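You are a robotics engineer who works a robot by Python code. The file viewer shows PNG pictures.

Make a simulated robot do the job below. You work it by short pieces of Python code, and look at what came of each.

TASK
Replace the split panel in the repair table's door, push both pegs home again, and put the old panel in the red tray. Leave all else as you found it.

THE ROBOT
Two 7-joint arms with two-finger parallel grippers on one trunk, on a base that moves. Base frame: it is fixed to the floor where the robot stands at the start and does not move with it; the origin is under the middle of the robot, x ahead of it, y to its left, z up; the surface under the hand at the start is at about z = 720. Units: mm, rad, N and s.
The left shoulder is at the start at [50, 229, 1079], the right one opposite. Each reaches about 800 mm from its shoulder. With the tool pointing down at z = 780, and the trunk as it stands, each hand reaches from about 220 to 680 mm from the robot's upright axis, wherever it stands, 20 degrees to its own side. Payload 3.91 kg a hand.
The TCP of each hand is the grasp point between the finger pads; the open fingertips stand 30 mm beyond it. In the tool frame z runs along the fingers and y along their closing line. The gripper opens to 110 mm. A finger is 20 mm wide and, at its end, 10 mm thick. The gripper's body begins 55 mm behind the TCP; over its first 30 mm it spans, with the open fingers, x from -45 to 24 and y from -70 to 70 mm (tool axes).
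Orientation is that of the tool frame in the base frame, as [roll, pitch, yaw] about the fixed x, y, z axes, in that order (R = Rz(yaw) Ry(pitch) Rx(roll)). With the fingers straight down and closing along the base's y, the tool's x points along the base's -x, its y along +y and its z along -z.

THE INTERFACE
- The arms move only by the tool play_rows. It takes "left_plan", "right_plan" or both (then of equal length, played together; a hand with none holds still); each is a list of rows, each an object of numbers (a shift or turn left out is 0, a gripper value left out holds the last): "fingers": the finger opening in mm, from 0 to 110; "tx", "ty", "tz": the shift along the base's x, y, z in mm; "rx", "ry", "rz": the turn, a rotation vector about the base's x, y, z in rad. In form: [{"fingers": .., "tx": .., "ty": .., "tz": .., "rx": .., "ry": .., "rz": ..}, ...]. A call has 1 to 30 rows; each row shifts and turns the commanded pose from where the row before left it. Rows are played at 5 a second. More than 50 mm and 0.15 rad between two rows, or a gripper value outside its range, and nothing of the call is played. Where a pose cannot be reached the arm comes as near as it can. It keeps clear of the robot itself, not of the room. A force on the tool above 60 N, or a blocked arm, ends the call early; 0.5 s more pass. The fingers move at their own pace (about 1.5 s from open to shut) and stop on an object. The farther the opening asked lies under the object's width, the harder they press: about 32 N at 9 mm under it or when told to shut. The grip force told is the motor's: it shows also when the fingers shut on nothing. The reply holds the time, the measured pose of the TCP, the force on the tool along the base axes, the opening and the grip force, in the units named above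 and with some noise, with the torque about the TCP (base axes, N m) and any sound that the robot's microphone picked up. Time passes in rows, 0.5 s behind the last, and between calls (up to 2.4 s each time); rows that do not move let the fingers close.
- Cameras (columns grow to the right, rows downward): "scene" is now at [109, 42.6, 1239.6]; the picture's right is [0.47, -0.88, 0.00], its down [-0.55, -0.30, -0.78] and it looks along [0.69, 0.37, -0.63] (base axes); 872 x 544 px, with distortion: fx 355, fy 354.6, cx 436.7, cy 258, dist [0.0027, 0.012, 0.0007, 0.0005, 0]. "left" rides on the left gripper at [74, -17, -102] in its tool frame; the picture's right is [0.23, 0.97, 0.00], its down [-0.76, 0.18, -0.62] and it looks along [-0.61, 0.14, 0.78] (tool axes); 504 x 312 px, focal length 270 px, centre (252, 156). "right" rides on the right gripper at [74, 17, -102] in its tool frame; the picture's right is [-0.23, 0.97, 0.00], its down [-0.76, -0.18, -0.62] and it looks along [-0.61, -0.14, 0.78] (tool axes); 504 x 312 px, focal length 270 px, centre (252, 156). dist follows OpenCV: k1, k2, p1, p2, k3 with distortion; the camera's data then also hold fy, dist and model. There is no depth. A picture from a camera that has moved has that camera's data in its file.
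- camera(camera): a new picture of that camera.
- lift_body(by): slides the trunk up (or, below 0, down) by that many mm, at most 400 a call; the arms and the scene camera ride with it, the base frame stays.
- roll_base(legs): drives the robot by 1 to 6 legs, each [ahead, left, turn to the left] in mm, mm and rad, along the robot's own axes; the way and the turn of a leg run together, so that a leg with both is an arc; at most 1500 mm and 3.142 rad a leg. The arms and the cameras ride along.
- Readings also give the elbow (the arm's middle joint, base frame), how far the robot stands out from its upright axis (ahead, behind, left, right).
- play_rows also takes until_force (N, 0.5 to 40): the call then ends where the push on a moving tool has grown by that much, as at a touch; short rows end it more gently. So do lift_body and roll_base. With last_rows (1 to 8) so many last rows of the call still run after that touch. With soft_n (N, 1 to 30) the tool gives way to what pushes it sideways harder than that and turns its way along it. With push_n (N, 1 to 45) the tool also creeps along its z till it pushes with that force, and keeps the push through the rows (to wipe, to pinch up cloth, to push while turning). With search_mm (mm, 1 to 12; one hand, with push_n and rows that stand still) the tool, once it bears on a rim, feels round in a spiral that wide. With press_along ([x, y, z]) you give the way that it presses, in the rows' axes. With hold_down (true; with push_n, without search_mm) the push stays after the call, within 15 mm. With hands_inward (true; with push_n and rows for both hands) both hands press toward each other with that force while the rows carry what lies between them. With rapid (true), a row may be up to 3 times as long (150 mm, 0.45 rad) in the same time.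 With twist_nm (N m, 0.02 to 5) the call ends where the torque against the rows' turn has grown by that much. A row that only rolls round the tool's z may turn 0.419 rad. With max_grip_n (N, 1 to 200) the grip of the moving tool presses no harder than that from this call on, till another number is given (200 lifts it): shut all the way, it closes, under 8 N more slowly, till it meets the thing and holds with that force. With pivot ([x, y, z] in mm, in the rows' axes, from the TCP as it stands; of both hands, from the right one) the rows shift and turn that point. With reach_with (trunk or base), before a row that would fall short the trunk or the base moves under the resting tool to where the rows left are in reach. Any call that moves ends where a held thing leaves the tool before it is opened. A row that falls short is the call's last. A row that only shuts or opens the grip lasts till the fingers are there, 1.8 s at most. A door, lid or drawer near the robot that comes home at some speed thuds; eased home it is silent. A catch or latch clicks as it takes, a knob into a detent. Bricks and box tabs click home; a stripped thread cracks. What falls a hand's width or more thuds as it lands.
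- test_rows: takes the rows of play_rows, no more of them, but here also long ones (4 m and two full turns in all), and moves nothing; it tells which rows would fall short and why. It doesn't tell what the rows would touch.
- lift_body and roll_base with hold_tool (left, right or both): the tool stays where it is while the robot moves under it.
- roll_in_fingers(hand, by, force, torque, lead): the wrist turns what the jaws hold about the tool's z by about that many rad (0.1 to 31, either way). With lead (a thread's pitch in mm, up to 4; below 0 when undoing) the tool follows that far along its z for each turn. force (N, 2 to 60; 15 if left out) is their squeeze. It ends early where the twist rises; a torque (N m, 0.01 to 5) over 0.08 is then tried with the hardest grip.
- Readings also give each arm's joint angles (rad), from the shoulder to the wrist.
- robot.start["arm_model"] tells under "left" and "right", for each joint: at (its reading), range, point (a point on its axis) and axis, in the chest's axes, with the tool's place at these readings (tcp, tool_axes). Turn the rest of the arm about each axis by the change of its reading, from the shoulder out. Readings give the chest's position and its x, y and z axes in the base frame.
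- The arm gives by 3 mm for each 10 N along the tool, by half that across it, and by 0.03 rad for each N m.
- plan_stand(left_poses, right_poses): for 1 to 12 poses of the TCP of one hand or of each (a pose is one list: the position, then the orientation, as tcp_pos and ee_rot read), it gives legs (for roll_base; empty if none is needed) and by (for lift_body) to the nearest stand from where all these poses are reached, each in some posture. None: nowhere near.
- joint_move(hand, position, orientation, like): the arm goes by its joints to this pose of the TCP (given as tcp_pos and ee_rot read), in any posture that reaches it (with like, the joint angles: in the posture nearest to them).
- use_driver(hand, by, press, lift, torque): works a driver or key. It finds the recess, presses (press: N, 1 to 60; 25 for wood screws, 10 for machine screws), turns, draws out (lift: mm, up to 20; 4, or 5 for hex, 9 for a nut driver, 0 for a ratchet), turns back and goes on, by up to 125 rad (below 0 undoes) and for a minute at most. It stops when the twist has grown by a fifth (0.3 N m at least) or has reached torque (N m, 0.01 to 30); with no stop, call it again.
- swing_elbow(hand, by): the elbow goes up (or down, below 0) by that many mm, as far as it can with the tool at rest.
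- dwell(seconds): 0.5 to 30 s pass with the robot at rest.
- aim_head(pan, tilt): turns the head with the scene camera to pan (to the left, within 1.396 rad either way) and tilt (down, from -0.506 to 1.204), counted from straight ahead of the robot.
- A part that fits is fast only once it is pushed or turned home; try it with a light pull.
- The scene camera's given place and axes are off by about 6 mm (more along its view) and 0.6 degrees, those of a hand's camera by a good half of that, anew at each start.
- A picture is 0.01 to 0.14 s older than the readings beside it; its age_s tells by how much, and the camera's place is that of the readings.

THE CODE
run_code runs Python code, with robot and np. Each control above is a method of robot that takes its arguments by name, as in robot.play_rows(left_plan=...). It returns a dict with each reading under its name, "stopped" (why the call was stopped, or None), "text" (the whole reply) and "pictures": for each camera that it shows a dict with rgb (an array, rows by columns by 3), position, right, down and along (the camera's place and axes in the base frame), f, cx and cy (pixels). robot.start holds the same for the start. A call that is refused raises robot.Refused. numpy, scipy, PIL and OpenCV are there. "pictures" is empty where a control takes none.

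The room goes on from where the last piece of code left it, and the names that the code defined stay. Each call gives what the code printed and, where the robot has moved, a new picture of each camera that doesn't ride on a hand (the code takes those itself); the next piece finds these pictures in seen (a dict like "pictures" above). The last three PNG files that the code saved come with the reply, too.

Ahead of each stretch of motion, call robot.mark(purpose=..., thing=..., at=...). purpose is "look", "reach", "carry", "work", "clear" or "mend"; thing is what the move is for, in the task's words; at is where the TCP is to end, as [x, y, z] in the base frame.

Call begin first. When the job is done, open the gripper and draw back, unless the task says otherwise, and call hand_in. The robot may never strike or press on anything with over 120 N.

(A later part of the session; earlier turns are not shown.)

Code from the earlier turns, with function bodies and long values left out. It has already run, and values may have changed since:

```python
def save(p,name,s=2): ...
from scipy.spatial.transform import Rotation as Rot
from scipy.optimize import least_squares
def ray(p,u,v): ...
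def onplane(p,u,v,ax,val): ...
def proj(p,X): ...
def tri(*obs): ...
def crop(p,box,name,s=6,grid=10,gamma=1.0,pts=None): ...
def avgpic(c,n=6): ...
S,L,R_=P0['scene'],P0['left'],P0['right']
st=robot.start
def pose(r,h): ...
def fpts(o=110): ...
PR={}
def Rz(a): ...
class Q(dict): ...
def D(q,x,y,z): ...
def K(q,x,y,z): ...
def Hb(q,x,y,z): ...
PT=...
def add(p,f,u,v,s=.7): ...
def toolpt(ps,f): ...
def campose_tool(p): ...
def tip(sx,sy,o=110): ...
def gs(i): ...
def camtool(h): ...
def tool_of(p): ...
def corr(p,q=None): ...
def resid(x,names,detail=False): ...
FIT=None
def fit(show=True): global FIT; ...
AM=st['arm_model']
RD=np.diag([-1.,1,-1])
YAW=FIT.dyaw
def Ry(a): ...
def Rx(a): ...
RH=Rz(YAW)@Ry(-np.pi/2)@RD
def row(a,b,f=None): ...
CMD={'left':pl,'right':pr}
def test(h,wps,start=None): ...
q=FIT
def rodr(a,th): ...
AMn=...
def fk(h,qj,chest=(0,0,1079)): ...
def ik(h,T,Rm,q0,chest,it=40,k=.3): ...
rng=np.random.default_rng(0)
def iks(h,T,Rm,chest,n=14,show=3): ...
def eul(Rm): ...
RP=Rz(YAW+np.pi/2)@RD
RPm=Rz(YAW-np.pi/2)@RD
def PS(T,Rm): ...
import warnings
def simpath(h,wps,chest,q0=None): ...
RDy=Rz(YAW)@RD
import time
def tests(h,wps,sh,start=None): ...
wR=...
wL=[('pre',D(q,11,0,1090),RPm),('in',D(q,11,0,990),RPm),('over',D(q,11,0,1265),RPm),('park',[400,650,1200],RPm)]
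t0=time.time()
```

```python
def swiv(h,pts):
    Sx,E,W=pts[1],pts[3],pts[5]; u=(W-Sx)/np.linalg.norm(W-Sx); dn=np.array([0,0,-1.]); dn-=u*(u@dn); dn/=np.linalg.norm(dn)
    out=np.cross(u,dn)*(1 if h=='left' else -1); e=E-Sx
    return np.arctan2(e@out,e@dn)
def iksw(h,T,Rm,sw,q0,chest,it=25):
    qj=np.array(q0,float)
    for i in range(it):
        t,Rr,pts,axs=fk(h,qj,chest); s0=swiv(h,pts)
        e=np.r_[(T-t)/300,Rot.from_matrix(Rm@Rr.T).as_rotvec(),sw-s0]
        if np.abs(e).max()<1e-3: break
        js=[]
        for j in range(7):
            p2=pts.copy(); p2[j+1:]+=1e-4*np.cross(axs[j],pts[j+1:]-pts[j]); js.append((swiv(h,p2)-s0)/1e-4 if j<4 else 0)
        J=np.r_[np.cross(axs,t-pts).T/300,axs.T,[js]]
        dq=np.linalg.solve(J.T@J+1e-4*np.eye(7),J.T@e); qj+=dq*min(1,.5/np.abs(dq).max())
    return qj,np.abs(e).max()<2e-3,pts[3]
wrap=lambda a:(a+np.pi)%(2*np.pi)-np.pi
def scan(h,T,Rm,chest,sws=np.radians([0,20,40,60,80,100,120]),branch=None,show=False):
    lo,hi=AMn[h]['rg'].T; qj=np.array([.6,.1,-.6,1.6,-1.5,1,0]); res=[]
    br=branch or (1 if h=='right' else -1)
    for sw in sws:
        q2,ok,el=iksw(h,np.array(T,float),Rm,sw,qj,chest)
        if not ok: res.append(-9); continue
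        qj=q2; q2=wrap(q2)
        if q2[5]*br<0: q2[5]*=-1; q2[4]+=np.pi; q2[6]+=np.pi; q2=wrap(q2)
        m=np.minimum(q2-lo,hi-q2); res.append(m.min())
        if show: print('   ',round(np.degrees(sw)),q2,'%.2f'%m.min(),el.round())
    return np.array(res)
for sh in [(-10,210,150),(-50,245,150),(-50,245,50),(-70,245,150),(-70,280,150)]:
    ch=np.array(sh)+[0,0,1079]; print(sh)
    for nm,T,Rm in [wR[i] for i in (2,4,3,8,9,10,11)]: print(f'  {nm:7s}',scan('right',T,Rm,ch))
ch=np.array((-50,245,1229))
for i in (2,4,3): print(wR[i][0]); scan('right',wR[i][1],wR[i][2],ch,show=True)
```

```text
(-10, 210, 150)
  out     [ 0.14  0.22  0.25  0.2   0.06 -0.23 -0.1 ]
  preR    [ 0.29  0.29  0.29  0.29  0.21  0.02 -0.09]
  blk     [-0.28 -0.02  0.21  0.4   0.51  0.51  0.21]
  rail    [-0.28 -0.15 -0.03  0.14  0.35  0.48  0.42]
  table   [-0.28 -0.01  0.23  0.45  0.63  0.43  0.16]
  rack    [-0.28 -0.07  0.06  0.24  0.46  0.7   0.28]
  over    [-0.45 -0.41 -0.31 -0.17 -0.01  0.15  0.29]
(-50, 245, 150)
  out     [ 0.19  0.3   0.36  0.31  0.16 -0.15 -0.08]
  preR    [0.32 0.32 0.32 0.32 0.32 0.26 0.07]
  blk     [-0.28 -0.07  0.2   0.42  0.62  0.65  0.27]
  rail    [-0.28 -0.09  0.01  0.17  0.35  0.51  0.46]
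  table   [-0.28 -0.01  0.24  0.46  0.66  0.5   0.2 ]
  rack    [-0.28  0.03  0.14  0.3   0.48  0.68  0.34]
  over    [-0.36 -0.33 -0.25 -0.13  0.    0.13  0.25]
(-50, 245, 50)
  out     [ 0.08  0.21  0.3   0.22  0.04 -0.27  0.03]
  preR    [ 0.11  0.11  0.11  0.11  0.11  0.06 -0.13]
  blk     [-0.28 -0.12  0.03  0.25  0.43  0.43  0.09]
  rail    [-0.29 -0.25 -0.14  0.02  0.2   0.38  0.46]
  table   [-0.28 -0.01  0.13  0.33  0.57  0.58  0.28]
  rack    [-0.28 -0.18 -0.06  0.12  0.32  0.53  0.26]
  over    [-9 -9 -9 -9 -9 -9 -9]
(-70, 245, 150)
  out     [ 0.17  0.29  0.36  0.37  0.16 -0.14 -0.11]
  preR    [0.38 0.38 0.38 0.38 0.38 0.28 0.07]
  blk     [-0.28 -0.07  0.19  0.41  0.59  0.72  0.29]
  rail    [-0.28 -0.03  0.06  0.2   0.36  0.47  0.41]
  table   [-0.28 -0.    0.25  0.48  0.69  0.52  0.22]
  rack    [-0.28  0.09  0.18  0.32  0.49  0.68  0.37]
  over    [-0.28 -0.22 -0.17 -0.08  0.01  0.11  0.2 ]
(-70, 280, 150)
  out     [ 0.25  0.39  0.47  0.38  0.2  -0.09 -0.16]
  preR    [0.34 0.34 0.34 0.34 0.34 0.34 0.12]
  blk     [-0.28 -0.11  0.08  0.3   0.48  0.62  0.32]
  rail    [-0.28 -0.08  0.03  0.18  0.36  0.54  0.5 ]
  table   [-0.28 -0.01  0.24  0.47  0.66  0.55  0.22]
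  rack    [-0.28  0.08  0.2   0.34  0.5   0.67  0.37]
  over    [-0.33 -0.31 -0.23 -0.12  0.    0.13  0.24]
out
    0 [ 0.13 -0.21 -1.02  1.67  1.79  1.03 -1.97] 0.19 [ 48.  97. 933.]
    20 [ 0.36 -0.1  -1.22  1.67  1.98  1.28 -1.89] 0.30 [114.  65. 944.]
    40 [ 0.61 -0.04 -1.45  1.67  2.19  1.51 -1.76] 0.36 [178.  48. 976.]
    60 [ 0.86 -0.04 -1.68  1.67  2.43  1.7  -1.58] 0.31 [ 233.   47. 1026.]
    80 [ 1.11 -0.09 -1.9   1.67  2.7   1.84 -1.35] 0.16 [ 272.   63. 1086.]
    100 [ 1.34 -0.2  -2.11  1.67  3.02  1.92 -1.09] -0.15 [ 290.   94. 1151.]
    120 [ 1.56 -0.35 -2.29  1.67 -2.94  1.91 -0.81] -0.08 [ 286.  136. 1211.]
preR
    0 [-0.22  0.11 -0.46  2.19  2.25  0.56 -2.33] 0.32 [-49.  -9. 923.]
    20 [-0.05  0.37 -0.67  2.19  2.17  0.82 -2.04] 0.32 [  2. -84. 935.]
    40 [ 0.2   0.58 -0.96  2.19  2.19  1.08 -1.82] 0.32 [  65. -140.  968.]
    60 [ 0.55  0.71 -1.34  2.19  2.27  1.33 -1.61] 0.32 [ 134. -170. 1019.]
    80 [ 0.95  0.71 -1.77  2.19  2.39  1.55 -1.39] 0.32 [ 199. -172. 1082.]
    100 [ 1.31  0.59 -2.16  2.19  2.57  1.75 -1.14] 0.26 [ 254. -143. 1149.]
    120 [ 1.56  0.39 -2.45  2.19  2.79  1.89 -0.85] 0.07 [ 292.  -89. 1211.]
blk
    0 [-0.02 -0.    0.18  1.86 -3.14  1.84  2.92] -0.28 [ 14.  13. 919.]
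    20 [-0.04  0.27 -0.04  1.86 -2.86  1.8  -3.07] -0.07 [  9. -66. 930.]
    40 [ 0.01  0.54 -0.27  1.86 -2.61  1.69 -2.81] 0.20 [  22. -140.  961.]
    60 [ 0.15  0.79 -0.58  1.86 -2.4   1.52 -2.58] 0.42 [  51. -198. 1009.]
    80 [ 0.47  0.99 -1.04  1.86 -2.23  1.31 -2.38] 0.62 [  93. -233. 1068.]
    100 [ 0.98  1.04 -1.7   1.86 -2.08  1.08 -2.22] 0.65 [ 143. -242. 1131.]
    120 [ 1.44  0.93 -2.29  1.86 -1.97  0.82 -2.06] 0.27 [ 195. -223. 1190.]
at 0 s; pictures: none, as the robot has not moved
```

```python
F180=np.diag([-1.,-1,1])
RH2=RH@F180; RD2=RDy@F180
for sh in [(-50,245,150),(-45,245,185)]:
    ch=np.array(sh)+[0,0,1079]; print(sh)
    for nm,T,Rm in [('outL',D(q,-80,112,1015),RH2),('outR',D(q,-80,-112,1015),RH2),('blk',[304,-60,780],RD2),('rail',D(q,11,0,1030),RP),('table',[300,180,760],RP),('rack',[500,-103,945],RP),('over',D(q,11,0,1270),RP)]:
        print(f'  {nm:7s}',scan('right',T,Rm,ch,branch=-1))
    for br in (1,-1):
      for sg,RR in ((1,RP),(-1,RPm)):
        print(' left branch',br,'yaw',sg)
        for nm,T,Rm in [('in',D(q,11,0,995),RR),('over',D(q,11,0,1270),RR),('trayY',[420,770,810],Rz(np.pi/2)@Ry(-1.13)@RR),('trayX',[330,830,810],Ry(-1.13)@RR)]:
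            print(f'  {nm:7s}',scan('left',T,Rm,ch,branch=br))
ch=np.array((-45,245,1264))
print('left'); 
for nm,T,Rm in [('in',D(q,11,0,1090),RPm),('trayY',[420,770,810],Rz(np.pi/2)@Ry(-1.13)@RPm)]: scan('left',T,Rm,ch,branch=-1,show=True)
for y in (112,-112): scan('right',D(q,-110,y,1030),RH2,ch,branch=-1,show=True)
```

```text
(-50, 245, 150)
  outL    [0.19 0.3  0.36 0.31 0.16 0.09 0.05]
  outR    [0.32 0.32 0.32 0.32 0.32 0.26 0.12]
  blk     [ 0.15 -0.13  0.12  0.34  0.53  0.7   0.31]
  rail    [-0.13 -0.09  0.01  0.17  0.35  0.51  0.46]
  table   [0.27 0.31 0.41 0.57 0.76 0.5  0.2 ]
  rack    [-0.01  0.03  0.14  0.3   0.48  0.68  0.34]
  over    [-0.36 -0.33 -0.25 -0.13 -0.01  0.12  0.24]
 left branch 1 yaw 1
  in      [-0.28 -0.02  0.08  0.23  0.41  0.51  0.45]
  over    [-0.36 -0.33 -0.25 -0.14 -0.01  0.12  0.24]
  trayY   [ 0.52  0.59  0.3   0.   -0.25  0.06  0.35]
  trayX   [ 0.02  0.1   0.12  0.04 -0.03  0.54  0.75]
 left branch 1 yaw -1
  in      [-0.28 -0.02  0.08  0.23  0.38  0.37  0.42]
  over    [-0.36 -0.33 -0.25 -0.13 -0.01  0.12  0.24]
  trayY   [-0.09  0.01  0.13  0.   -0.25  0.06  0.35]
  trayX   [0.62 0.72 0.86 0.79 0.69 0.66 0.75]
 left branch -1 yaw 1
  in      [-0.06 -0.02  0.08  0.23  0.38  0.37  0.42]
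  over    [-0.36 -0.33 -0.25 -0.14 -0.01  0.12  0.24]
  trayY   [-0.09  0.01  0.13  0.29  0.41  0.44  0.52]
  trayX   [ 0.62  0.72  0.86  0.79  0.35 -0.09  0.62]
 left branch -1 yaw -1
  in      [-0.06 -0.02  0.08  0.23  0.41  0.51  0.45]
  over    [-0.36 -0.33 -0.25 -0.13 -0.01  0.12  0.24]
  trayY   [0.52 0.61 0.5  0.43 0.41 0.44 0.52]
  trayX   [ 0.02  0.1   0.12  0.04 -0.03 -0.09  0.62]
(-45, 245, 185)
  outL    [0.22 0.32 0.37 0.32 0.18 0.1  0.02]
  outR    [0.41 0.41 0.41 0.41 0.41 0.25 0.09]
  blk     [ 0.15 -0.12  0.09  0.31  0.51  0.69  0.38]
  rail    [-0.07 -0.04  0.07  0.22  0.41  0.52  0.45]
  table   [0.37 0.42 0.51 0.65 0.79 0.47 0.17]
  rack    [0.07 0.11 0.21 0.36 0.54 0.74 0.36]
  over    [-0.39 -0.35 -0.25 -0.11  0.04  0.2   0.34]
 left branch 1 yaw 1
  in      [-0.28  0.04  0.14  0.29  0.47  0.51  0.44]
  over    [-0.39 -0.35 -0.25 -0.11  0.04  0.2   0.34]
  trayY   [ 0.52  0.62  0.33  0.03 -0.28  0.03  0.33]
  trayX   [-0.11 -0.05 -0.05 -0.12  0.16  0.61  0.9 ]
 left branch 1 yaw -1
  in      [-0.28  0.04  0.14  0.29  0.37  0.35  0.4 ]
  over    [-0.39 -0.35 -0.25 -0.11  0.04  0.2   0.34]
  trayY   [-0.63 -0.63 -0.63 -0.63 -0.63 -0.63 -0.63]
  trayX   [0.63 0.73 0.86 0.85 0.78 0.78 0.9 ]
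 left branch -1 yaw 1
  in      [0.   0.04 0.14 0.29 0.37 0.35 0.4 ]
  over    [-0.39 -0.35 -0.25 -0.11  0.04  0.2   0.34]
  trayY   [0.04 0.12 0.23 0.36 0.5  0.52 0.58]
  trayX   [ 0.63  0.73  0.86  0.75  0.21 -0.07  0.55]
 left branch -1 yaw -1
  in      [0.   0.04 0.14 0.29 0.47 0.51 0.44]
  over    [-0.39 -0.35 -0.25 -0.11  0.04  0.2   0.34]
  trayY   [-0.63 -0.63 -0.63 -0.63 -0.63 -0.63 -0.63]
  trayX   [-0.11 -0.05 -0.05 -0.12  0.16 -0.07  0.55]
left
    0 [ 0.98 -0.38 -0.24  1.18 -0.   -2.2  -1.08] -0.19 [ 253.  355. 1120.]
    20 [ 1.05 -0.2  -0.52  1.18  0.42 -2.16 -0.85] -0.15 [ 275.  402. 1129.]
    40 [ 1.17 -0.05 -0.8   1.18  0.81 -2.05 -0.66] -0.04 [ 294.  444. 1155.]
    60 [ 1.32  0.06 -1.09  1.18  1.14 -1.88 -0.54] 0.12 [ 308.  475. 1196.]
    80 [ 1.5   0.12 -1.4   1.18  1.44 -1.69 -0.49] 0.31 [ 315.  492. 1246.]
    100 [ 1.69  0.13 -1.72  1.18  1.73 -1.5  -0.49] 0.51 [ 313.  493. 1299.]
    120 [ 1.87  0.07 -2.03  1.18  2.03 -1.31 -0.55] 0.47 [ 304.  478. 1349.]
    0 [ 0.55  0.16 -2.9  -0.59  1.89 -1.15  0.32] -0.63 [149. 517. 992.]
    20 [ 0.54  0.25  3.06 -0.59  2.21 -1.24  0.37] -0.63 [142. 554. 997.]
    40 [ 0.57  0.35  2.71 -0.59  2.52 -1.32  0.44] -0.63 [ 145.  588. 1011.]
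    60 [ 0.63  0.43  2.35 -0.59  2.83 -1.36  0.54] -0.63 [ 156.  617. 1033.]
    80 [ 0.72  0.49  1.98 -0.59 -3.14 -1.38  0.64] -0.63 [ 174.  636. 1060.]
    100 [ 0.83  0.51  1.59 -0.59 -2.83 -1.36  0.75] -0.63 [ 198.  643. 1088.]
    120 [ 0.95  0.49  1.2  -0.59 -2.52 -1.32  0.84] -0.63 [ 223.  637. 1115.]
    0 [ 0.08 -0.15 -1.11  1.69 -1.41 -1.09 -1.9 ] 0.25 [ 37.  81. 962.]
    20 [ 0.32 -0.06 -1.32  1.69 -1.21 -1.35 -1.83] 0.34 [106.  55. 973.]
    40 [ 0.57 -0.03 -1.54  1.69 -0.99 -1.59 -1.71] 0.37 [ 173.   44. 1004.]
    60 [ 0.83 -0.05 -1.77  1.69 -0.75 -1.79 -1.54] 0.22 [ 230.   51. 1053.]
    80 [ 1.08 -0.13 -1.98  1.69 -0.45 -1.94 -1.31] 0.07 [ 270.   74. 1112.]
    100 [ 1.3  -0.25 -2.18  1.69 -0.11 -2.01 -1.04] -0.01 [ 287.  110. 1175.]
    120 [ 1.51 -0.42 -2.35  1.69  0.24 -2.   -0.74] -0.02 [ 281.  155. 1234.]
    0 [-0.32  0.19 -0.52  2.22 -1.11 -0.57 -2.1 ] 0.30 [-75. -33. 968.]
    20 [-0.13  0.44 -0.74  2.22 -1.13 -0.85 -1.89] 0.30 [ -18. -104.  978.]
    40 [ 0.15  0.63 -1.05  2.22 -1.07 -1.14 -1.72] 0.30 [  53. -153. 1008.]
    60 [ 0.52  0.73 -1.46  2.22 -0.98 -1.41 -1.55] 0.30 [ 129. -176. 1054.]
    80 [ 0.93  0.7  -1.89  2.22 -0.84 -1.66 -1.35] 0.30 [ 201. -169. 1110.]
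    100 [ 1.26  0.55 -2.25  2.22 -0.64 -1.87 -1.11] 0.13 [ 261. -132. 1169.]
    120 [ 1.5   0.32 -2.52  2.22 -0.38 -2.03 -0.82] -0.02 [ 300.  -72. 1225.]
at 0 s; pictures: none, as the robot has not moved
```

```python
LAST=None
def rep(r,hs=('left','right')):
    global LAST; LAST=r
    print('t',r['time'],'stopped:',r['stopped'],'| chest',r['chest position'],'base',r['robot x, y, heading'])
    for h in hs: print(' ',h,r[h+'_tcp_pos'],r[h+'_ee_rot'],'F',r[h+'_force'],'T',r[h+'_ft_torque'],'open',r[h+'_opening'],'grip',r[h+'_grip_force'],'\n     q',r[h+'_joint angles'],'elbow',r[h+'_elbow'])
    for k in r:
        if k not in st: print('  +',k,r[k])
robot.mark(purpose='reach',thing='left peg of the door',at=[420,253,1247])
r=robot.lift_body(by=180); rep(r,())
r=robot.roll_base(legs=[[-42,245,0]]); rep(r)
r=robot.aim_head(pan=0.0,tilt=0.85); rep(r,())
print(r['text'])
```

```text
t 2.8 stopped: None | chest [0.2, 0.0, 1258.2] base [-3.4, -1.0, 0.001]
t 5.7 stopped: None | chest [-39.9, 251.5, 1258.2] base [-40.9, 248.7, -0.003]
  left [302.7, 599.7, 1218.5] [-3.141, 0.0, -3.142] F [-0.1, -0.7, -0.7] T [0.04, -0.02, 0.0] open 109.9 grip 0.1 
     q [-0.124, 2.019, 0.396, 2.049, 2.082, -1.576, 0.6] elbow [45.2, 755.8, 1393.5]
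  right [422.3, 257.2, 1246.8] [3.141, 0.001, 3.141] F [0.3, -0.2, -0.5] T [0.02, -0.03, -0.03] open 110.1 grip 0.0 
     q [1.785, 0.129, -1.283, 1.304, -1.44, 1.927, -1.911] elbow [311.1, 1.2, 1330.7]
t 7.0 stopped: None | chest [-40.7, 251.3, 1258.5] base [-41.0, 249.0, -0.003]
time: 7.0
left_tcp_pos: [301.4, 602.0, 1217.5]
left_ee_rot: [-3.141, 0.0, -3.142]
left_force: [-0.2, 0.8, -0.1]
left_ft_torque: [0.0, 0.0, 0.01]
left_opening: 109.9
left_grip_force: 0.1
left_joint angles: [-0.124, 2.021, 0.396, 2.049, 2.082, -1.576, 0.6]
left_elbow: [45.2, 755.8, 1393.5]
right_tcp_pos: [423.4, 257.9, 1246.4]
right_ee_rot: [3.141, 0.001, 3.141]
right_force: [-0.2, -0.3, -0.7]
right_ft_torque: [-0.02, 0.01, -0.01]
right_opening: 110.1
right_grip_force: 0.1
right_joint angles: [1.785, 0.129, -1.283, 1.304, -1.44, 1.927, -1.911]
right_elbow: [311.1, 1.2, 1330.7]
trunk travel left (down, up): [-478.0, 25.0]
robot x, y, heading: [-41.0, 249.0, -0.003]
stands out: [509.0, 295.0, 578.0, 317.0]
chest position: [-40.7, 251.3, 1258.5]
chest axes: [[1.0, -0.0015, 0.0], [0.0015, 1.0, 0.0], [0.0, 0.0, 1.0]]
head pan, tilt: [0.002, 0.852]
at 7 s; pictures: scene
```

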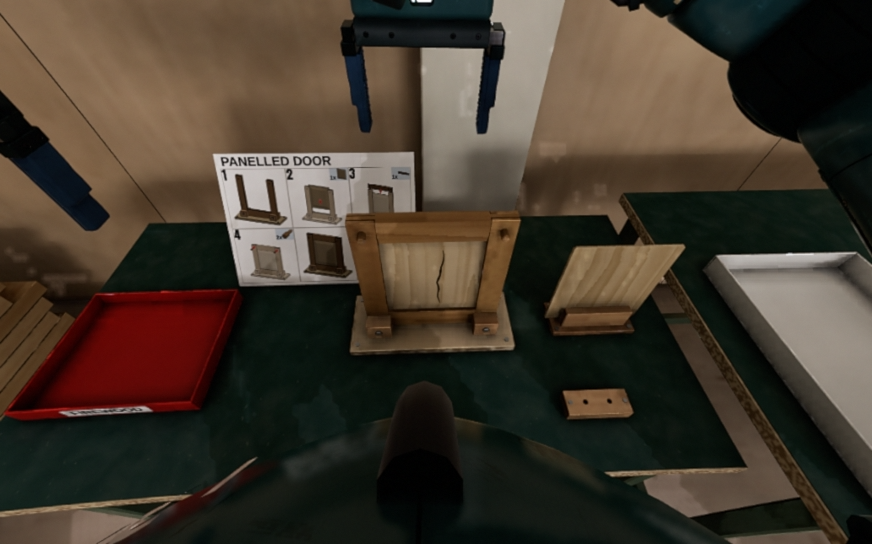

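```python
def pic(c,n=4):
    p=avgpic(c,n); p['cam']=c; return p
S1=pic('scene'); R1=pic('right'); L1=pic('left')
print({k:v for k,v in S1.items() if k!='rgb'})
def mp(p,names=None): 
    return proj(corr(p),[PT[k](FIT) for k in (names or PT)])-.5
crop(S1,(205,145,425,295),'a.png',7,gamma=.8,grid=0)
crop(S1,(335,200,535,365),'b.png',7,gamma=.7,pts=mp(S1))
crop(S1,(535,235,695,430),'c.png',7,gamma=.7,pts=mp(S1))
```

```text
{'position': array([  69.8,  251.1, 1404.1]), 'right': array([-0., -1.,  0.]), 'down': array([-0.75,  0.  , -0.66]), 'along': array([ 0.66,  0.  , -0.75]), 'f': 355.0, 'cx': 436.7, 'cy': 258.0, 'fy': 354.6, 'dist': array([0.  , 0.01, 0.  , 0.  , 0.  ]), 'model': 'radial', 'age_s': 0.02, 'cam': 'scene'}
at 7 s; pictures: a.png, b.png, c.png
```

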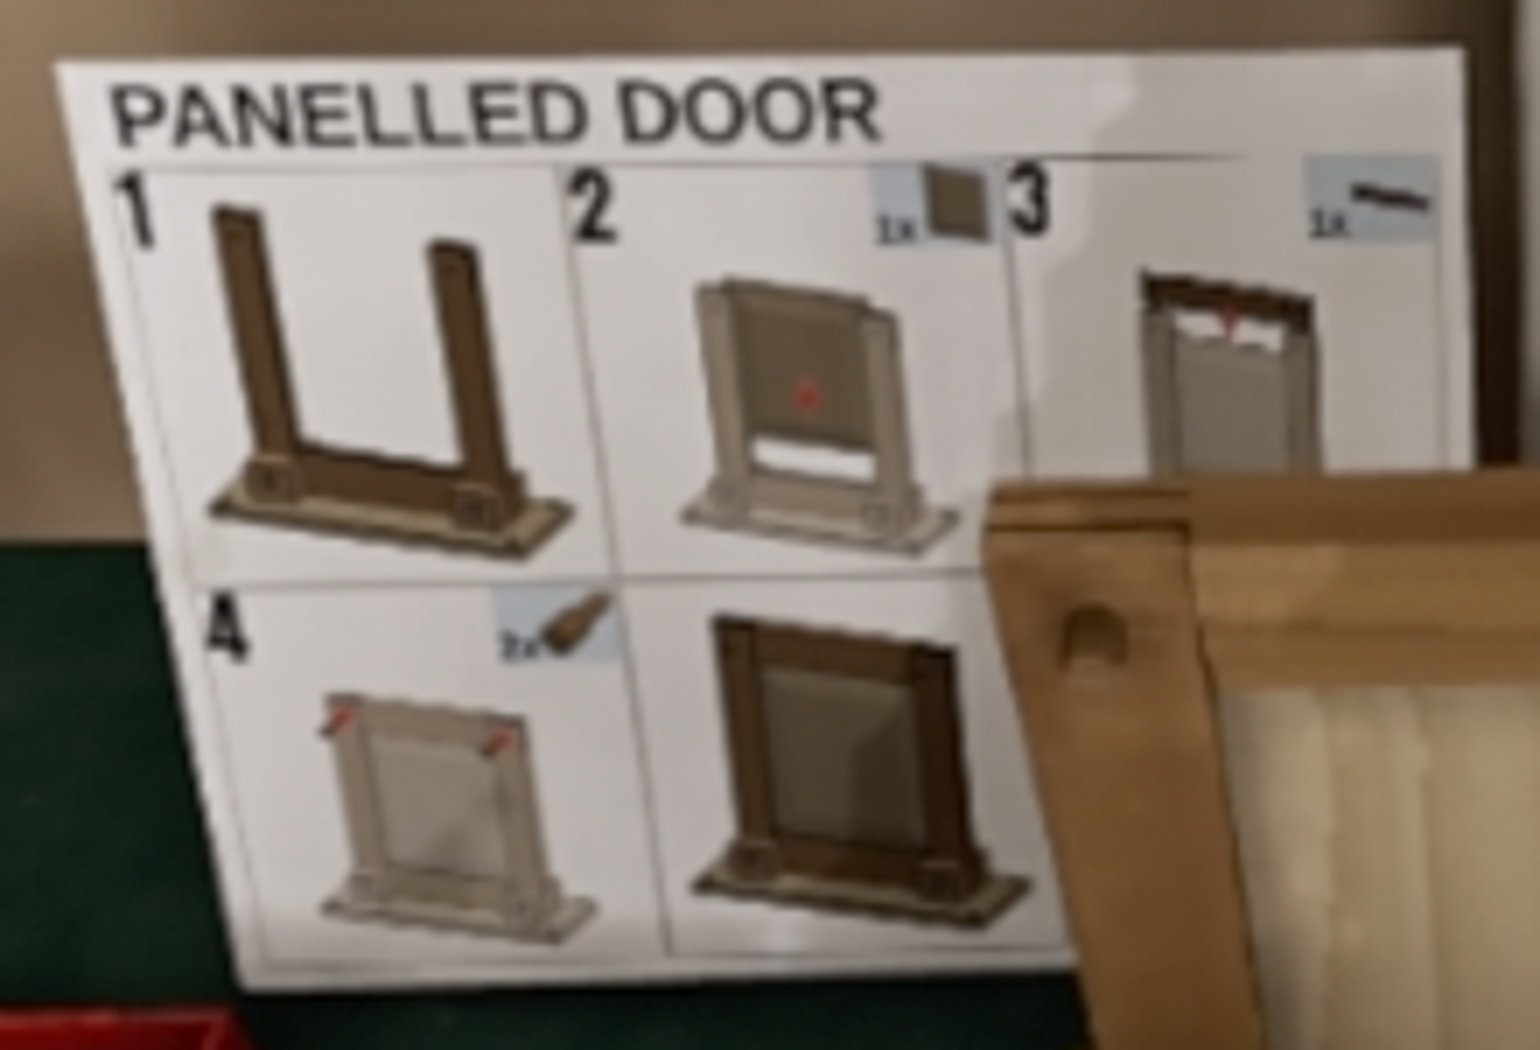

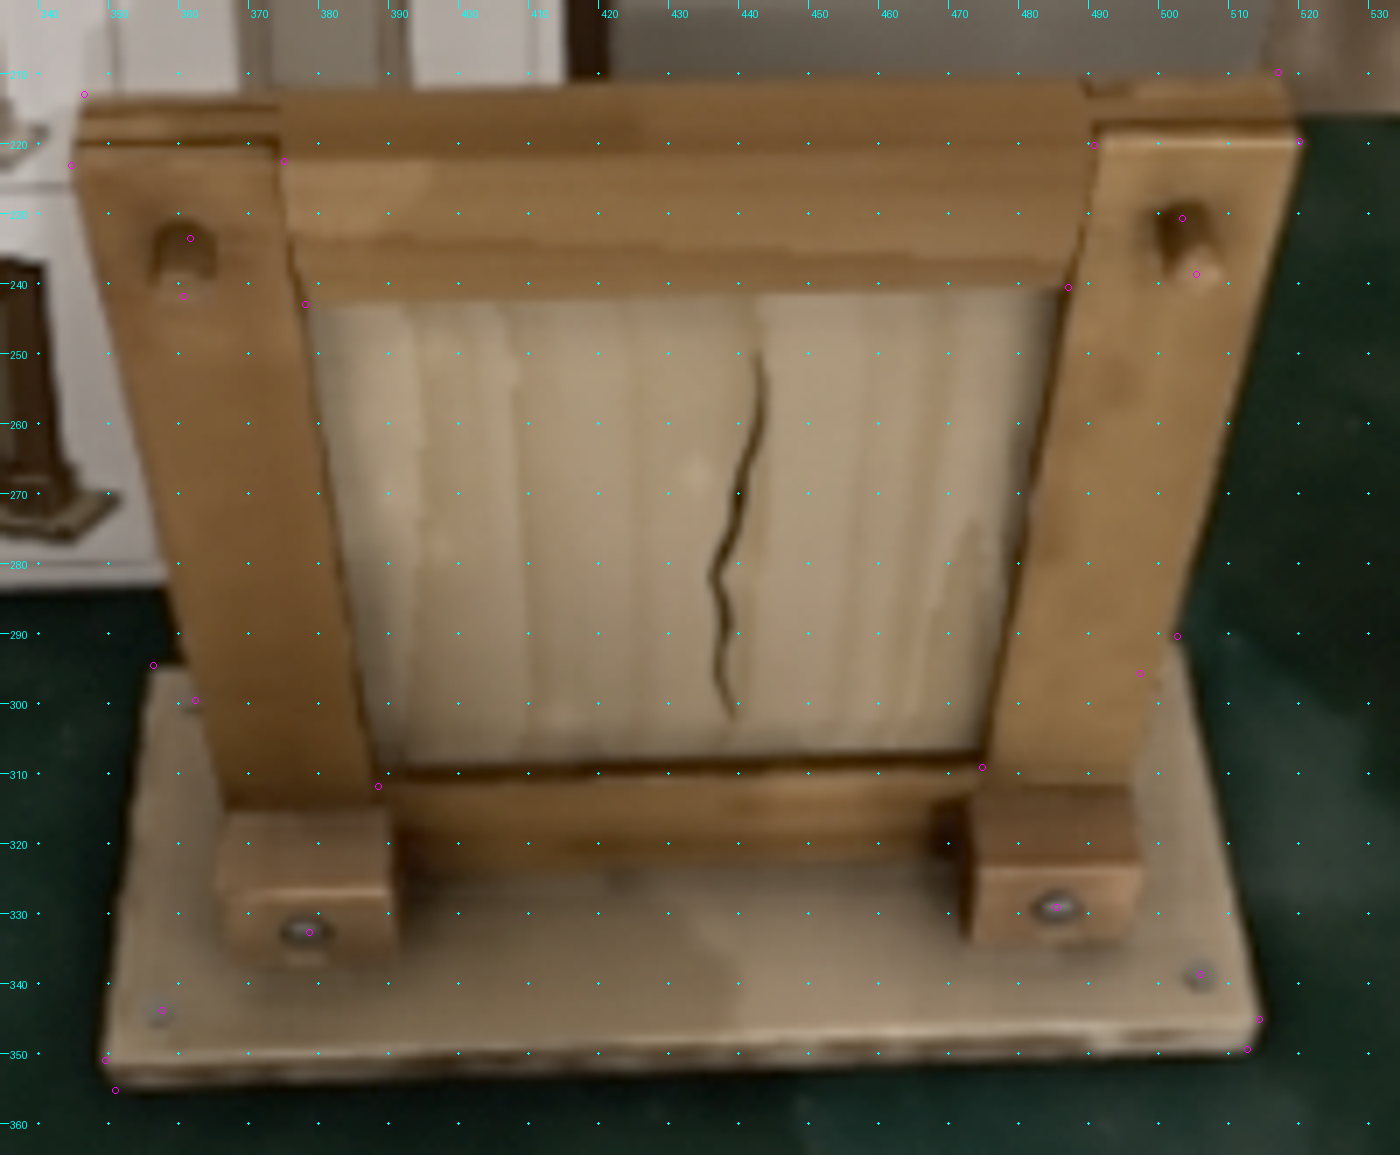

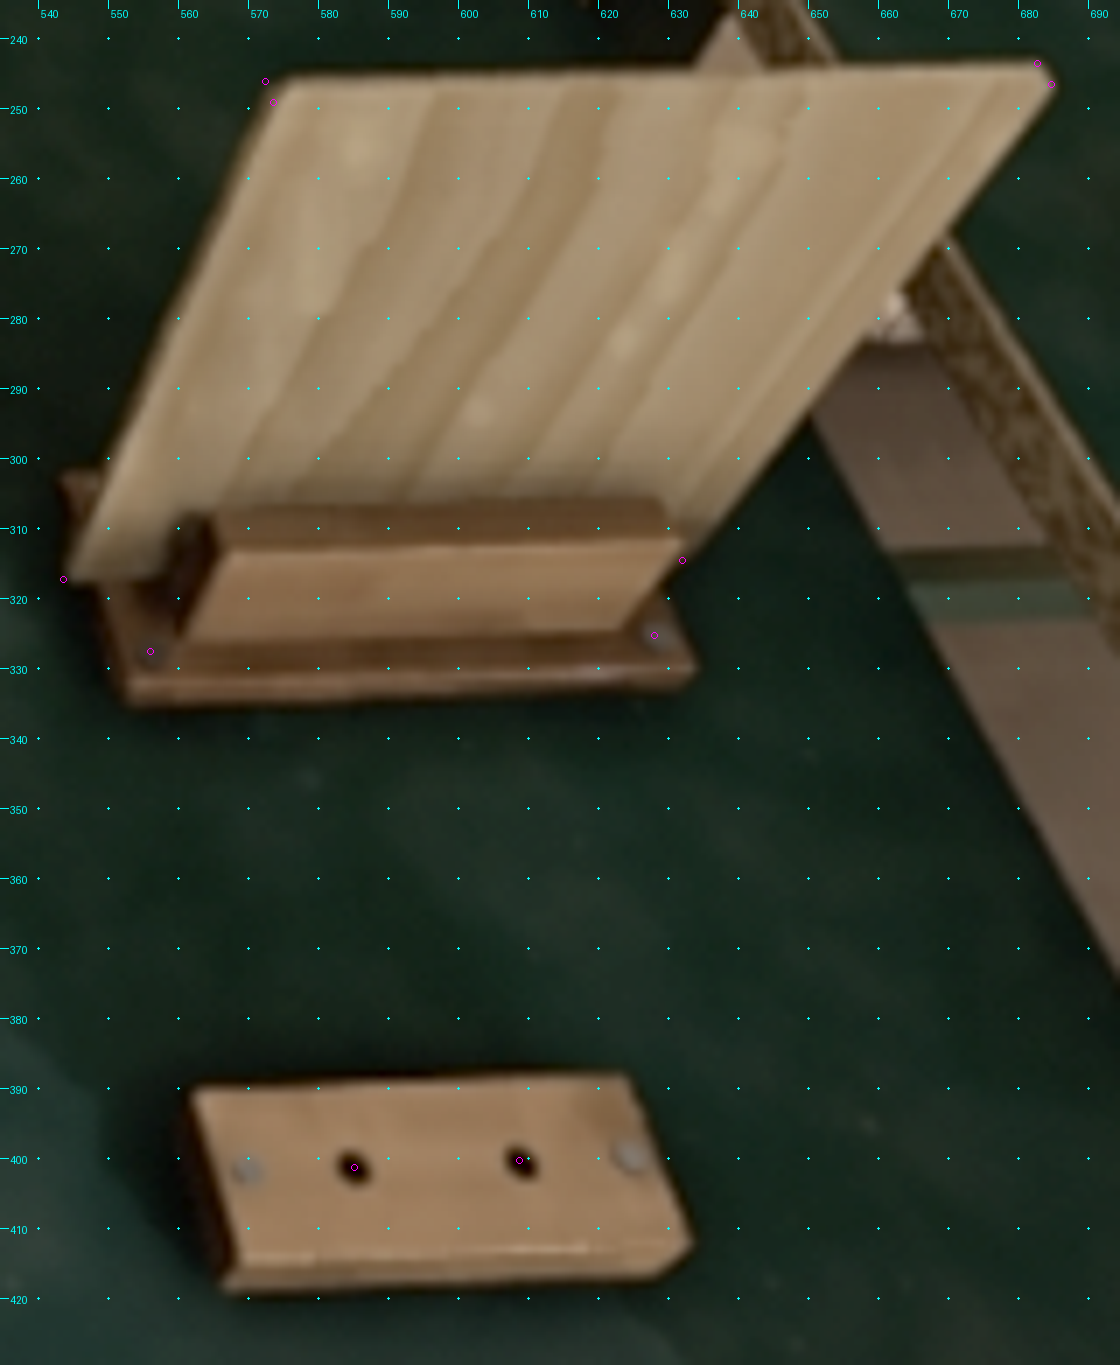

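```python
crop(R1,(100,0,430,190),'a.png',5,gamma=.8,pts=mp(R1))
crop(L1,(0,0,504,220),'b.png',3,gamma=.8,grid=20,pts=mp(L1))
crop(S1,(0,275,260,435),'c.png',6,gamma=.6)
```

```text
at 7 s; pictures: a.png, b.png, c.png
```

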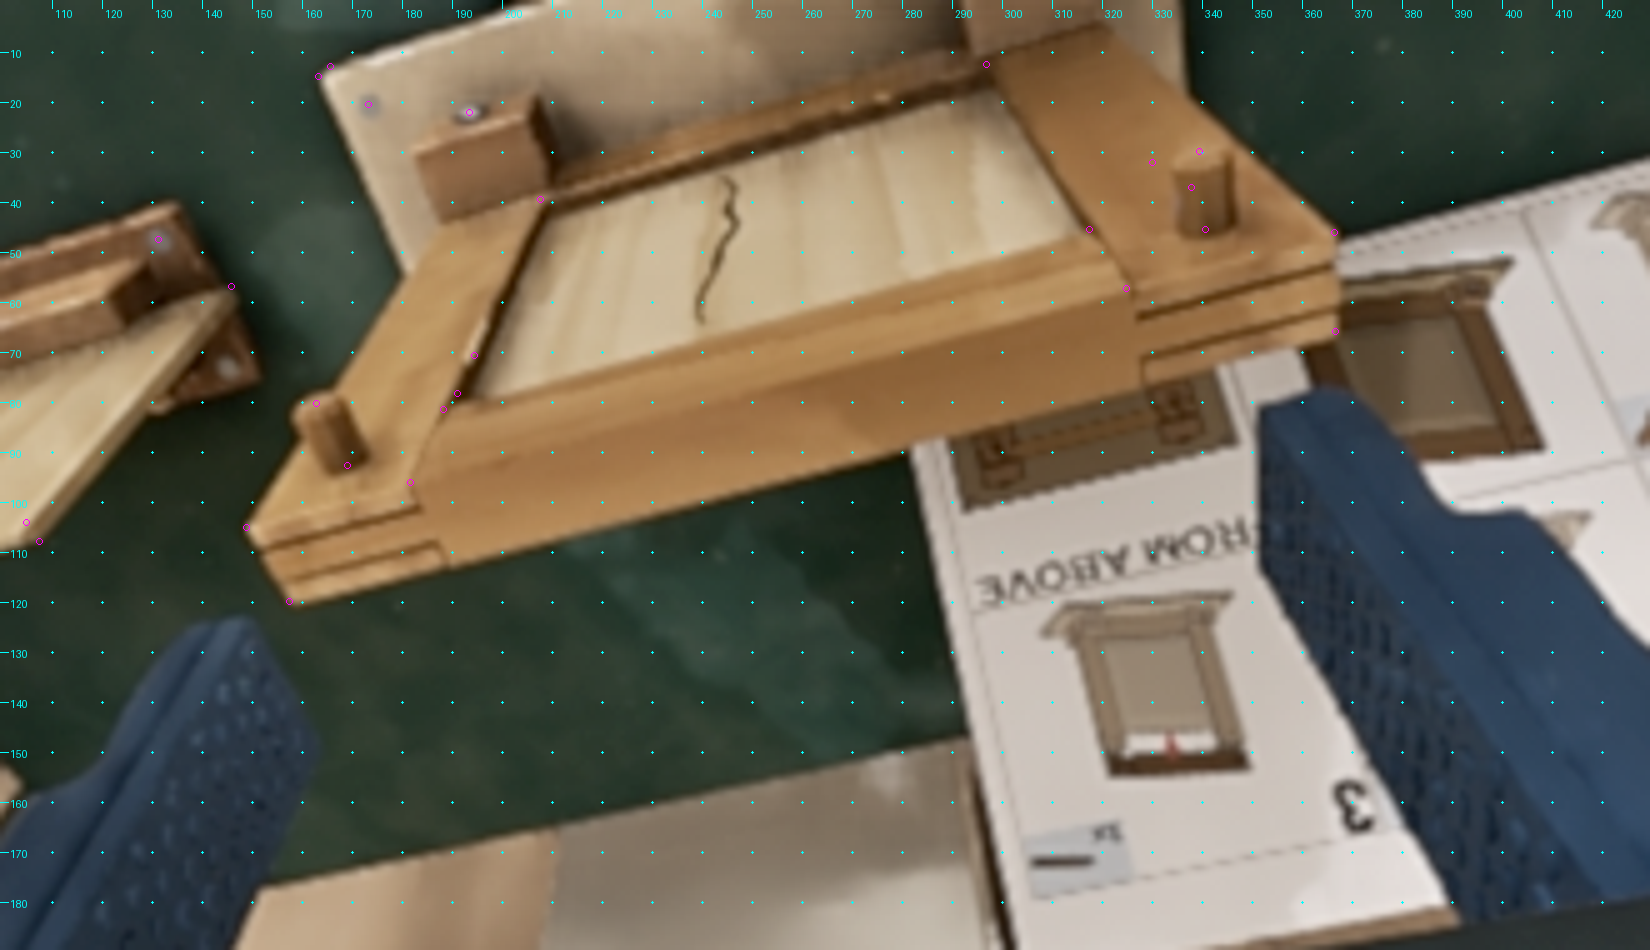

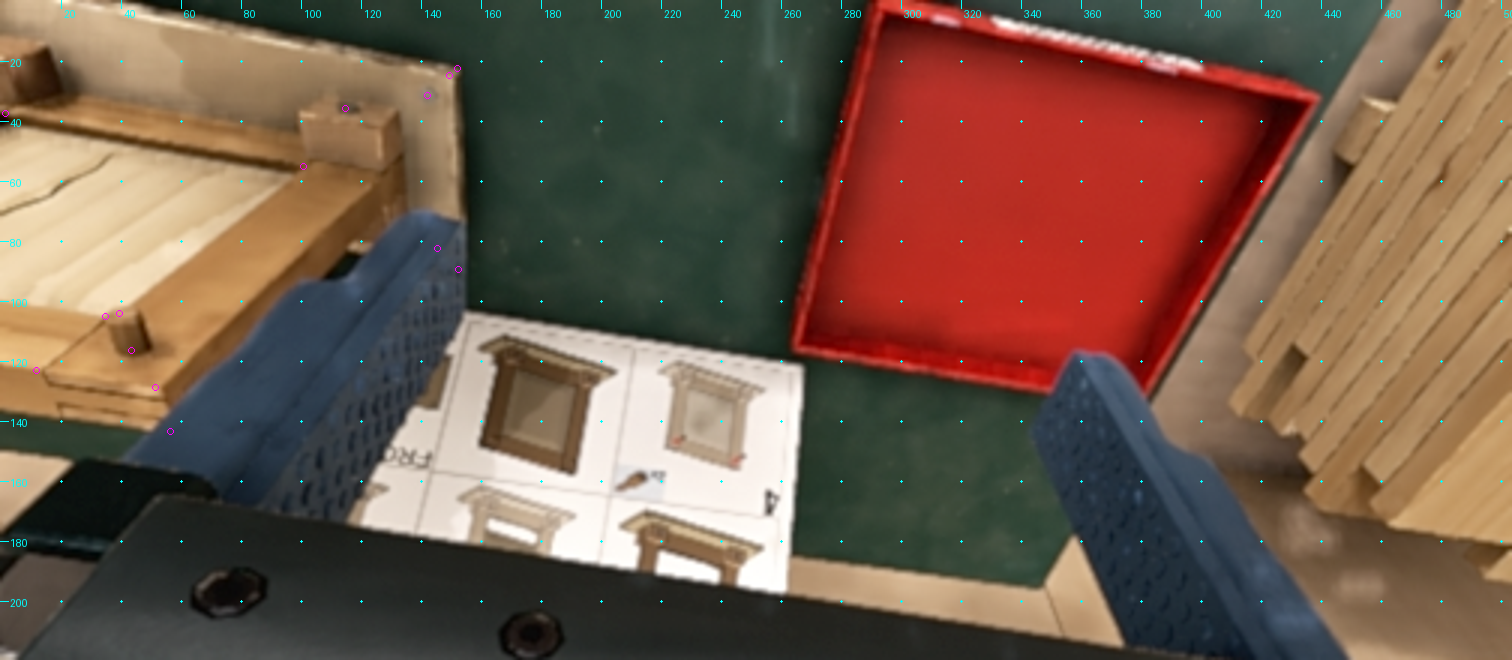

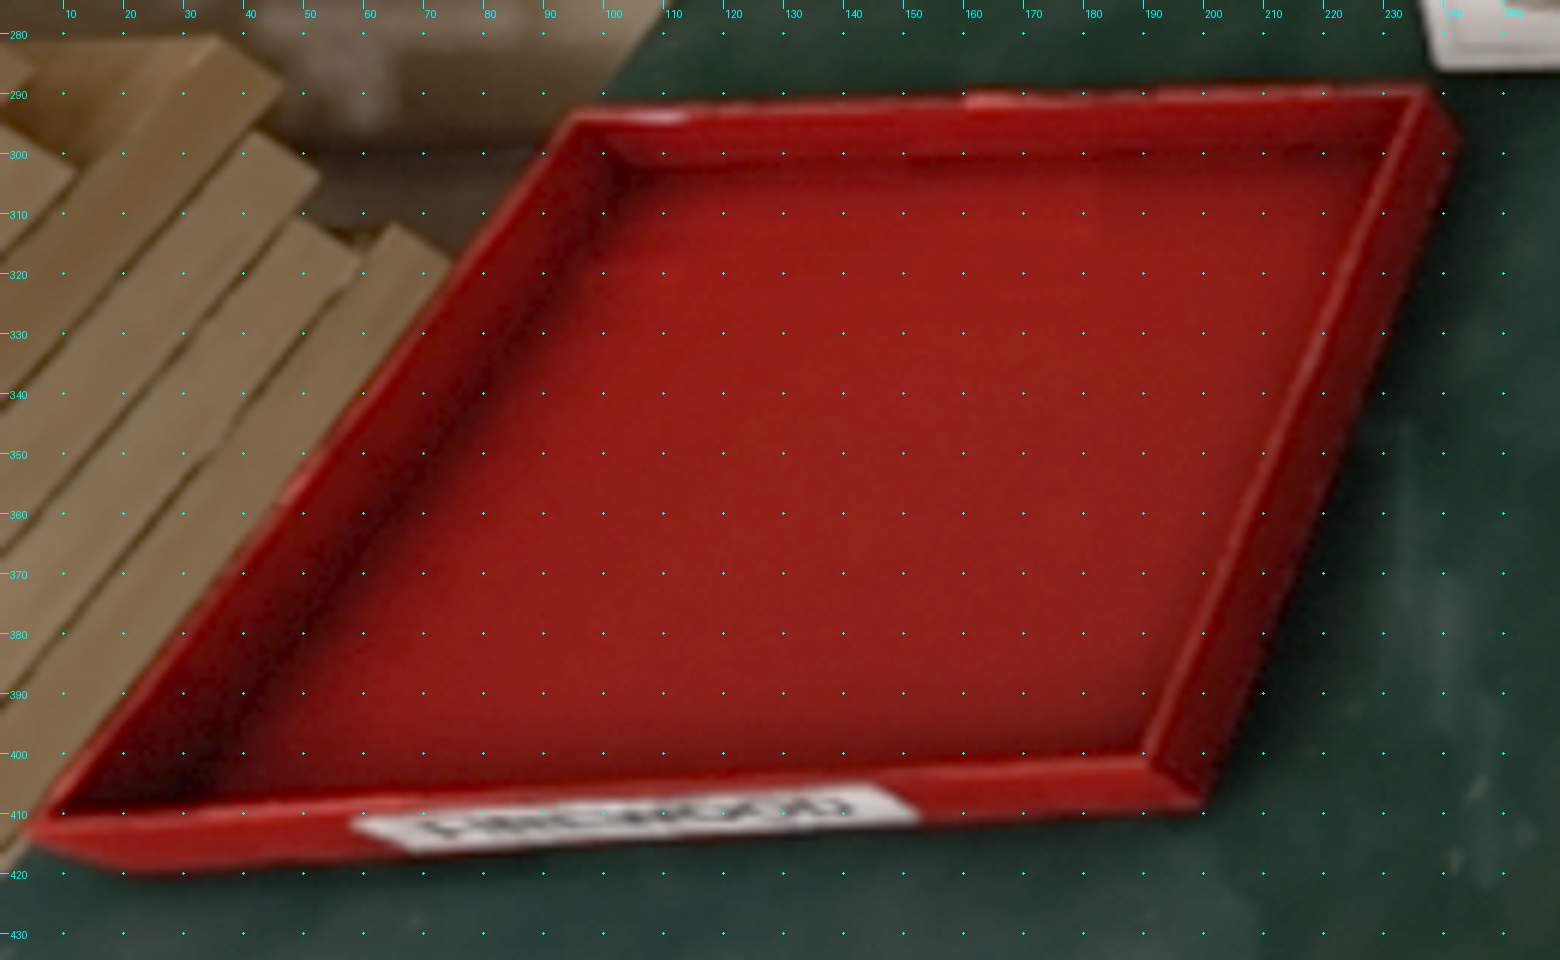

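```python
def reg(p,name,s=.6):
    p['name']=name
    for i in range(3): PR[f'_{name}{i}']=(0,s)
_corr0=corr
def corr(p,q=None):
    q=q or FIT; o=_corr0(p,q); n=p.get('name')
    if n and f'_{n}0' in q: o['position']=o['position']+[q[f'_{n}{i}'] for i in range(3)]
    return o
for p,n in [(S,'S0'),(S1,'S1'),(R1,'R1'),(L1,'L1')]: reg(p,n)
for k,u,v,s in [('screwFR',506,338.8,.4),('screwFL',357.3,344.3,.4),('boltR',485.6,329.1,.4),('boltL',378.2,332.6,.4),('plateFR',515,345.8,.7),('plateFL',349,351.3,.7),('plateBL',356,295,.7),
 ('topFR',520.6,220,.6),('topFL',344.8,223.5,.7),('topBL',346.6,213.3,.7),('topBR',517.5,210,.7),('topIR',491.3,220.3,.7),('topIL',374.6,222.8,.7),('inTL',378,243,.7),('inTR',487.5,240.4,.7),('inBL',388,311.7,.7),('inBR',475.3,308.8,.7),
 ('pegR',505.8,238.6,.6),('pegL',360.8,242,.7),('hole1',585,401.4,.3),('hole2',608.9,400.5,.3),('rackL',555.8,327.7,.5),('rackR',628.3,325.2,.5),('panTRf',685.4,247,.7),('panTRb',683,243.3,.7),('panTLb',573.2,245.4,1),('panBL',544,317.5,.7)]: add(S1,k,u,v,s)
for k,u,v,s in [('screwFR',173.4,20.6,.4),('boltR',193.3,22,.5),('plateFR',163,15,.7),('topFR',148.8,105,.6),('topBR',157.6,121,.6),('topFL',367,47,.6),('topBL',367.5,66,.7),('pegR',162.6,79.7,.7),('pegL',340,30.2,.7),('rackL',131.3,47.4,.5),('panBL',146,57.3,1),('panTLb',107,108.3,1)]: add(R1,k,u,v,s)
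for k,u,v,s in [('screwFL',143,31.3,.6),('boltL',115.7,35.5,.6),('pegL',39.5,104,1),('topFL',51.7,129.5,1)]: add(L1,k,u,v,s)
PR.update(tx=(420,30),ty=(830,30),tyaw=(.04,.1),ta=(124,15),tb=(150,15),tz=(750,10))
def TR(q,x,y,z): return np.array([q.tx,q.ty,0])+Rz(q.tyaw)@[x,y,z]
PT.update(trFL=lambda q:TR(q,-q.ta,q.tb,q.tz),trBL=lambda q:TR(q,q.ta,q.tb,q.tz),trBR=lambda q:TR(q,q.ta,-q.tb,q.tz),trFR=lambda q:TR(q,-q.ta,-q.tb,q.tz),trFRb=lambda q:TR(q,-q.ta,-q.tb,q.zt))
for p,k,u,v in [(S1,'trFL',3.5,412.3),(S1,'trBL',94,292.5),(S1,'trBR',237.5,288.3),(S1,'trFR',191.8,402.3),(S1,'trFRb',200,409),(S,'trFL',83,261),(S,'trBL',192,208),(S,'trBR',279.5,236),(S,'trFR',180,304),(L1,'trFL',440,31),(L1,'trBR',263,116.5)]: add(p,k,u,v,1)
def fit(show=True,only=None):
    global FIT,q
    names=list(PR); x0=[(FIT or {}).get(n,PR[n][0]) for n in names]
    s=least_squares(resid,x0,args=(names,),x_scale=[PR[n][1] for n in names],loss='soft_l1',f_scale=2,max_nfev=12)
    q=FIT=Q(zip(names,s.x)); sd=np.sqrt(np.diag(np.linalg.inv(s.jac.T@s.jac))); resid(s.x,names,True)
    if show: print('cost',s.cost,len(s.fun)); print('; '.join(f'{n} {v:.5g}±{e:.2g}' for n,v,e in zip(names,s.x,sd) if n[0]!='_' and (only is None or n in only)))
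fit()
for k in ['pegR','pegL','holeR','holeL','hole1','hole2']: print(k,PT[k](FIT))
CH=np.array([-40.3,251.2,1258.4])
YAW=FIT.dyaw; RDy=Rz(YAW)@RD; RH=Rz(YAW)@Ry(-np.pi/2)@RD; RH2=RH@F180; RD2=RDy@F180; RP=Rz(YAW+np.pi/2)@RD; RPm=Rz(YAW-np.pi/2)@RD
q0=np.array(LAST['right_joint angles'])
for y,g in [(112,[.57,-.03,-1.54,1.69,-.99,-1.59,-1.71]),(-112,[.52,.73,-1.46,2.22,-.98,-1.41,-1.55])]:
    q1,ok,el=iksw('right',D(q,-85,y,1015),RH2,np.radians(50 if y>0 else 65),g,CH); print(y,q1,ok)
    for s in np.linspace(0,1,11):
        t,Rm,pts,_=fk('right',q0+(q1-q0)*s,CH); print('   tip',(t+30*Rm[:,2]).round(),'wrist',pts[5].round())
```

```text
big right holeR 463.5 70 [-1.43  3.16]
cost 46.53913861482529 356
scenet0 1.3736±0.92; scener0 0.0036581±0.0017; scenet1 -3.2348±1; scener1 0.017485±0.0014; scenet2 -2.7971±0.85; scener2 -0.0081987±0.00093; leftt0 -2.6935±0.19; leftr0 -0.0029465±0.0017; leftt1 1.3189±0.44; leftr1 -0.0030591±0.0014; leftt2 0.31184±0.72; leftr2 0.002058±0.0012; rightt0 2.0664±0.2; rightr0 0.0033348±0.0017; rightt1 -0.9854±0.43; rightr1 -0.0028668±0.0014; rightt2 -1.2172±0.72; rightr2 -0.00068298±0.0013; gx 23.001±0.43; gz -64.085±0.69; ga 25.207±0.14; gb 45.998±0.22; fx 9.4978±0.22; fz 29.57±0.48; fy 0.64778±0.27; zt 719.9±1.7; dx 471.4±0.58; dy 245.05±0.36; dyaw 0.042134±0.0014; W 134.54±0.27; Wi 89.01±0.35; H 1037.6±0.81; T 23.037±0.48; zp 738.87±1.3; zb 789.28±1.4; zr 992.57±1.1; px0 -58.446±0.63; px1 81.646±0.87; pw 169.5±0.43; si 15.065±0.3; pegy 112.2±0.32; pegz 1014.6±0.9; pegl 18.177±0.49; bx -32.835±0.67; by 109.63±0.36; bz 763.44±1.3; kx 498.91±1.1; ky -103.41±0.65; kyaw 0.043127±0.0028; kw 100.21±0.43; kt 7.4413±0.72; kz0 734.24±1.6; kz1 953.83±1.1; klean 2.9321±1; kdy 0.31759±0.55; ksx -30.795±0.78; ksy 79.912±0.35; hx 305.72±1.1; hy -60.83±0.82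; hyaw 0.045591±0.012; hd 22.331±0.3; hz 744.44±2.5; tx 419.62±1.5; ty 827.43±2.2; tyaw 0.04353±0.004; ta 124.64±0.82; tb 150.02±0.96; tz 752.9±2.3
pegR [ 457.97  132.18 1014.6 ]
pegL [ 448.52  356.38 1014.6 ]
holeR [ 476.13  132.94 1014.6 ]
holeL [ 466.68  357.15 1014.6 ]
hole1 [304.71 -38.52 744.44]
hole2 [306.74 -83.14 744.44]
112 [ 0.7  -0.01 -1.62  1.65 -0.88 -1.62 -1.61] True
   tip [ 424.  259. 1217.] wrist [ 424.  259. 1437.]
   tip [ 419.  339. 1171.] wrist [ 429.  272. 1380.]
   tip [ 406.  413. 1148.] wrist [ 427.  284. 1325.]
   tip [ 393.  473. 1143.] wrist [ 418.  295. 1271.]
   tip [ 389.  514. 1151.] wrist [ 401.  306. 1219.]
   tip [ 396.  534. 1161.] wrist [ 378.  315. 1172.]
   tip [ 412.  531. 1163.] wrist [ 349.  323. 1129.]
   tip [ 431.  508. 1149.] wrist [ 315.  330. 1091.]
   tip [ 444.  467. 1117.] wrist [ 277.  336. 1059.]
   tip [ 440.  415. 1070.] wrist [ 235.  341. 1034.]
   tip [ 412.  355. 1015.] wrist [ 192.  345. 1015.]
-112 [ 0.59  0.74 -1.49  2.15 -0.94 -1.38 -1.48] True
   tip [ 424.  259. 1217.] wrist [ 424.  259. 1437.]
   tip [ 425.  310. 1171.] wrist [ 434.  245. 1381.]
   tip [ 420.  356. 1145.] wrist [ 435.  231. 1325.]
   tip [ 415.  390. 1135.] wrist [ 429.  217. 1270.]
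   tip [ 415.  407. 1135.] wrist [ 414.  203. 1217.]
   tip [ 423.  405. 1139.] wrist [ 392.  189. 1168.]
   tip [ 436.  382. 1137.] wrist [ 363.  175. 1124.]
   tip [ 451.  340. 1124.] wrist [ 328.  161. 1085.]
   tip [ 459.  281. 1098.] wrist [ 289.  148. 1054.]
   tip [ 451.  209. 1059.] wrist [ 246.  134. 1030.]
   tip [ 421.  131. 1015.] wrist [ 201.  122. 1015.]
at 7 s; pictures: none, as the robot has not moved
```

```python
def fl(v): return [float(x) for x in v]
def eul(Rm):
    if abs(Rm[2,0])>0.99999:
        p=-np.sign(Rm[2,0])*np.pi/2; y=np.arctan2(-Rm[0,1],Rm[1,1]); e=[0.,p,y]
    else: e=Rot.from_matrix(Rm).as_euler('xyz')
    assert np.abs(Rot.from_euler('xyz',e).as_matrix()-Rm).max()<5e-3
    return fl(e)
T=D(q,-100,q.pegy,1025)
q1,ok,el=iksw('right',T,RH2,np.radians(45),[.57,-.03,-1.54,1.69,-.99,-1.59,-1.71],CH)
robot.mark(purpose='reach',thing='left peg',at=fl(D(q,-32,q.pegy,q.pegz)))
r=robot.joint_move(hand='right',position=fl(T),orientation=eul(RH2),like=fl(q1)); rep(r,('right',)); print(T)
CMD['right']=(T,RH2)
R2=pic('right'); print(tool_of(R2))
crop(R2,(0,0,504,220),'a.png',3,gamma=.8,grid=20,pts=mp(R2))
```

```text
t 12.2 stopped: None | chest [-40.7, 251.3, 1258.1] base [-40.9, 249.0, -0.003]
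  right [366.4, 353.0, 1024.9] [1.755, -1.566, 1.431] F [0.3, 0.0, -0.1] T [-0.02, -0.05, 0.01] open 110.1 grip 0.0 
     q [0.698, -0.014, -1.635, 1.702, -0.878, -1.667, -1.644] elbow [207.1, 47.9, 1018.1]
[ 366.77  352.94 1025.  ]
(array([ 368.2 ,  352.63, 1023.96]), array([[-0.  ,  0.04,  1.  ],
       [ 0.01, -1.  ,  0.04],
       [ 1.  ,  0.01,  0.  ]]))
at 12 s; pictures: scene, a.png
```

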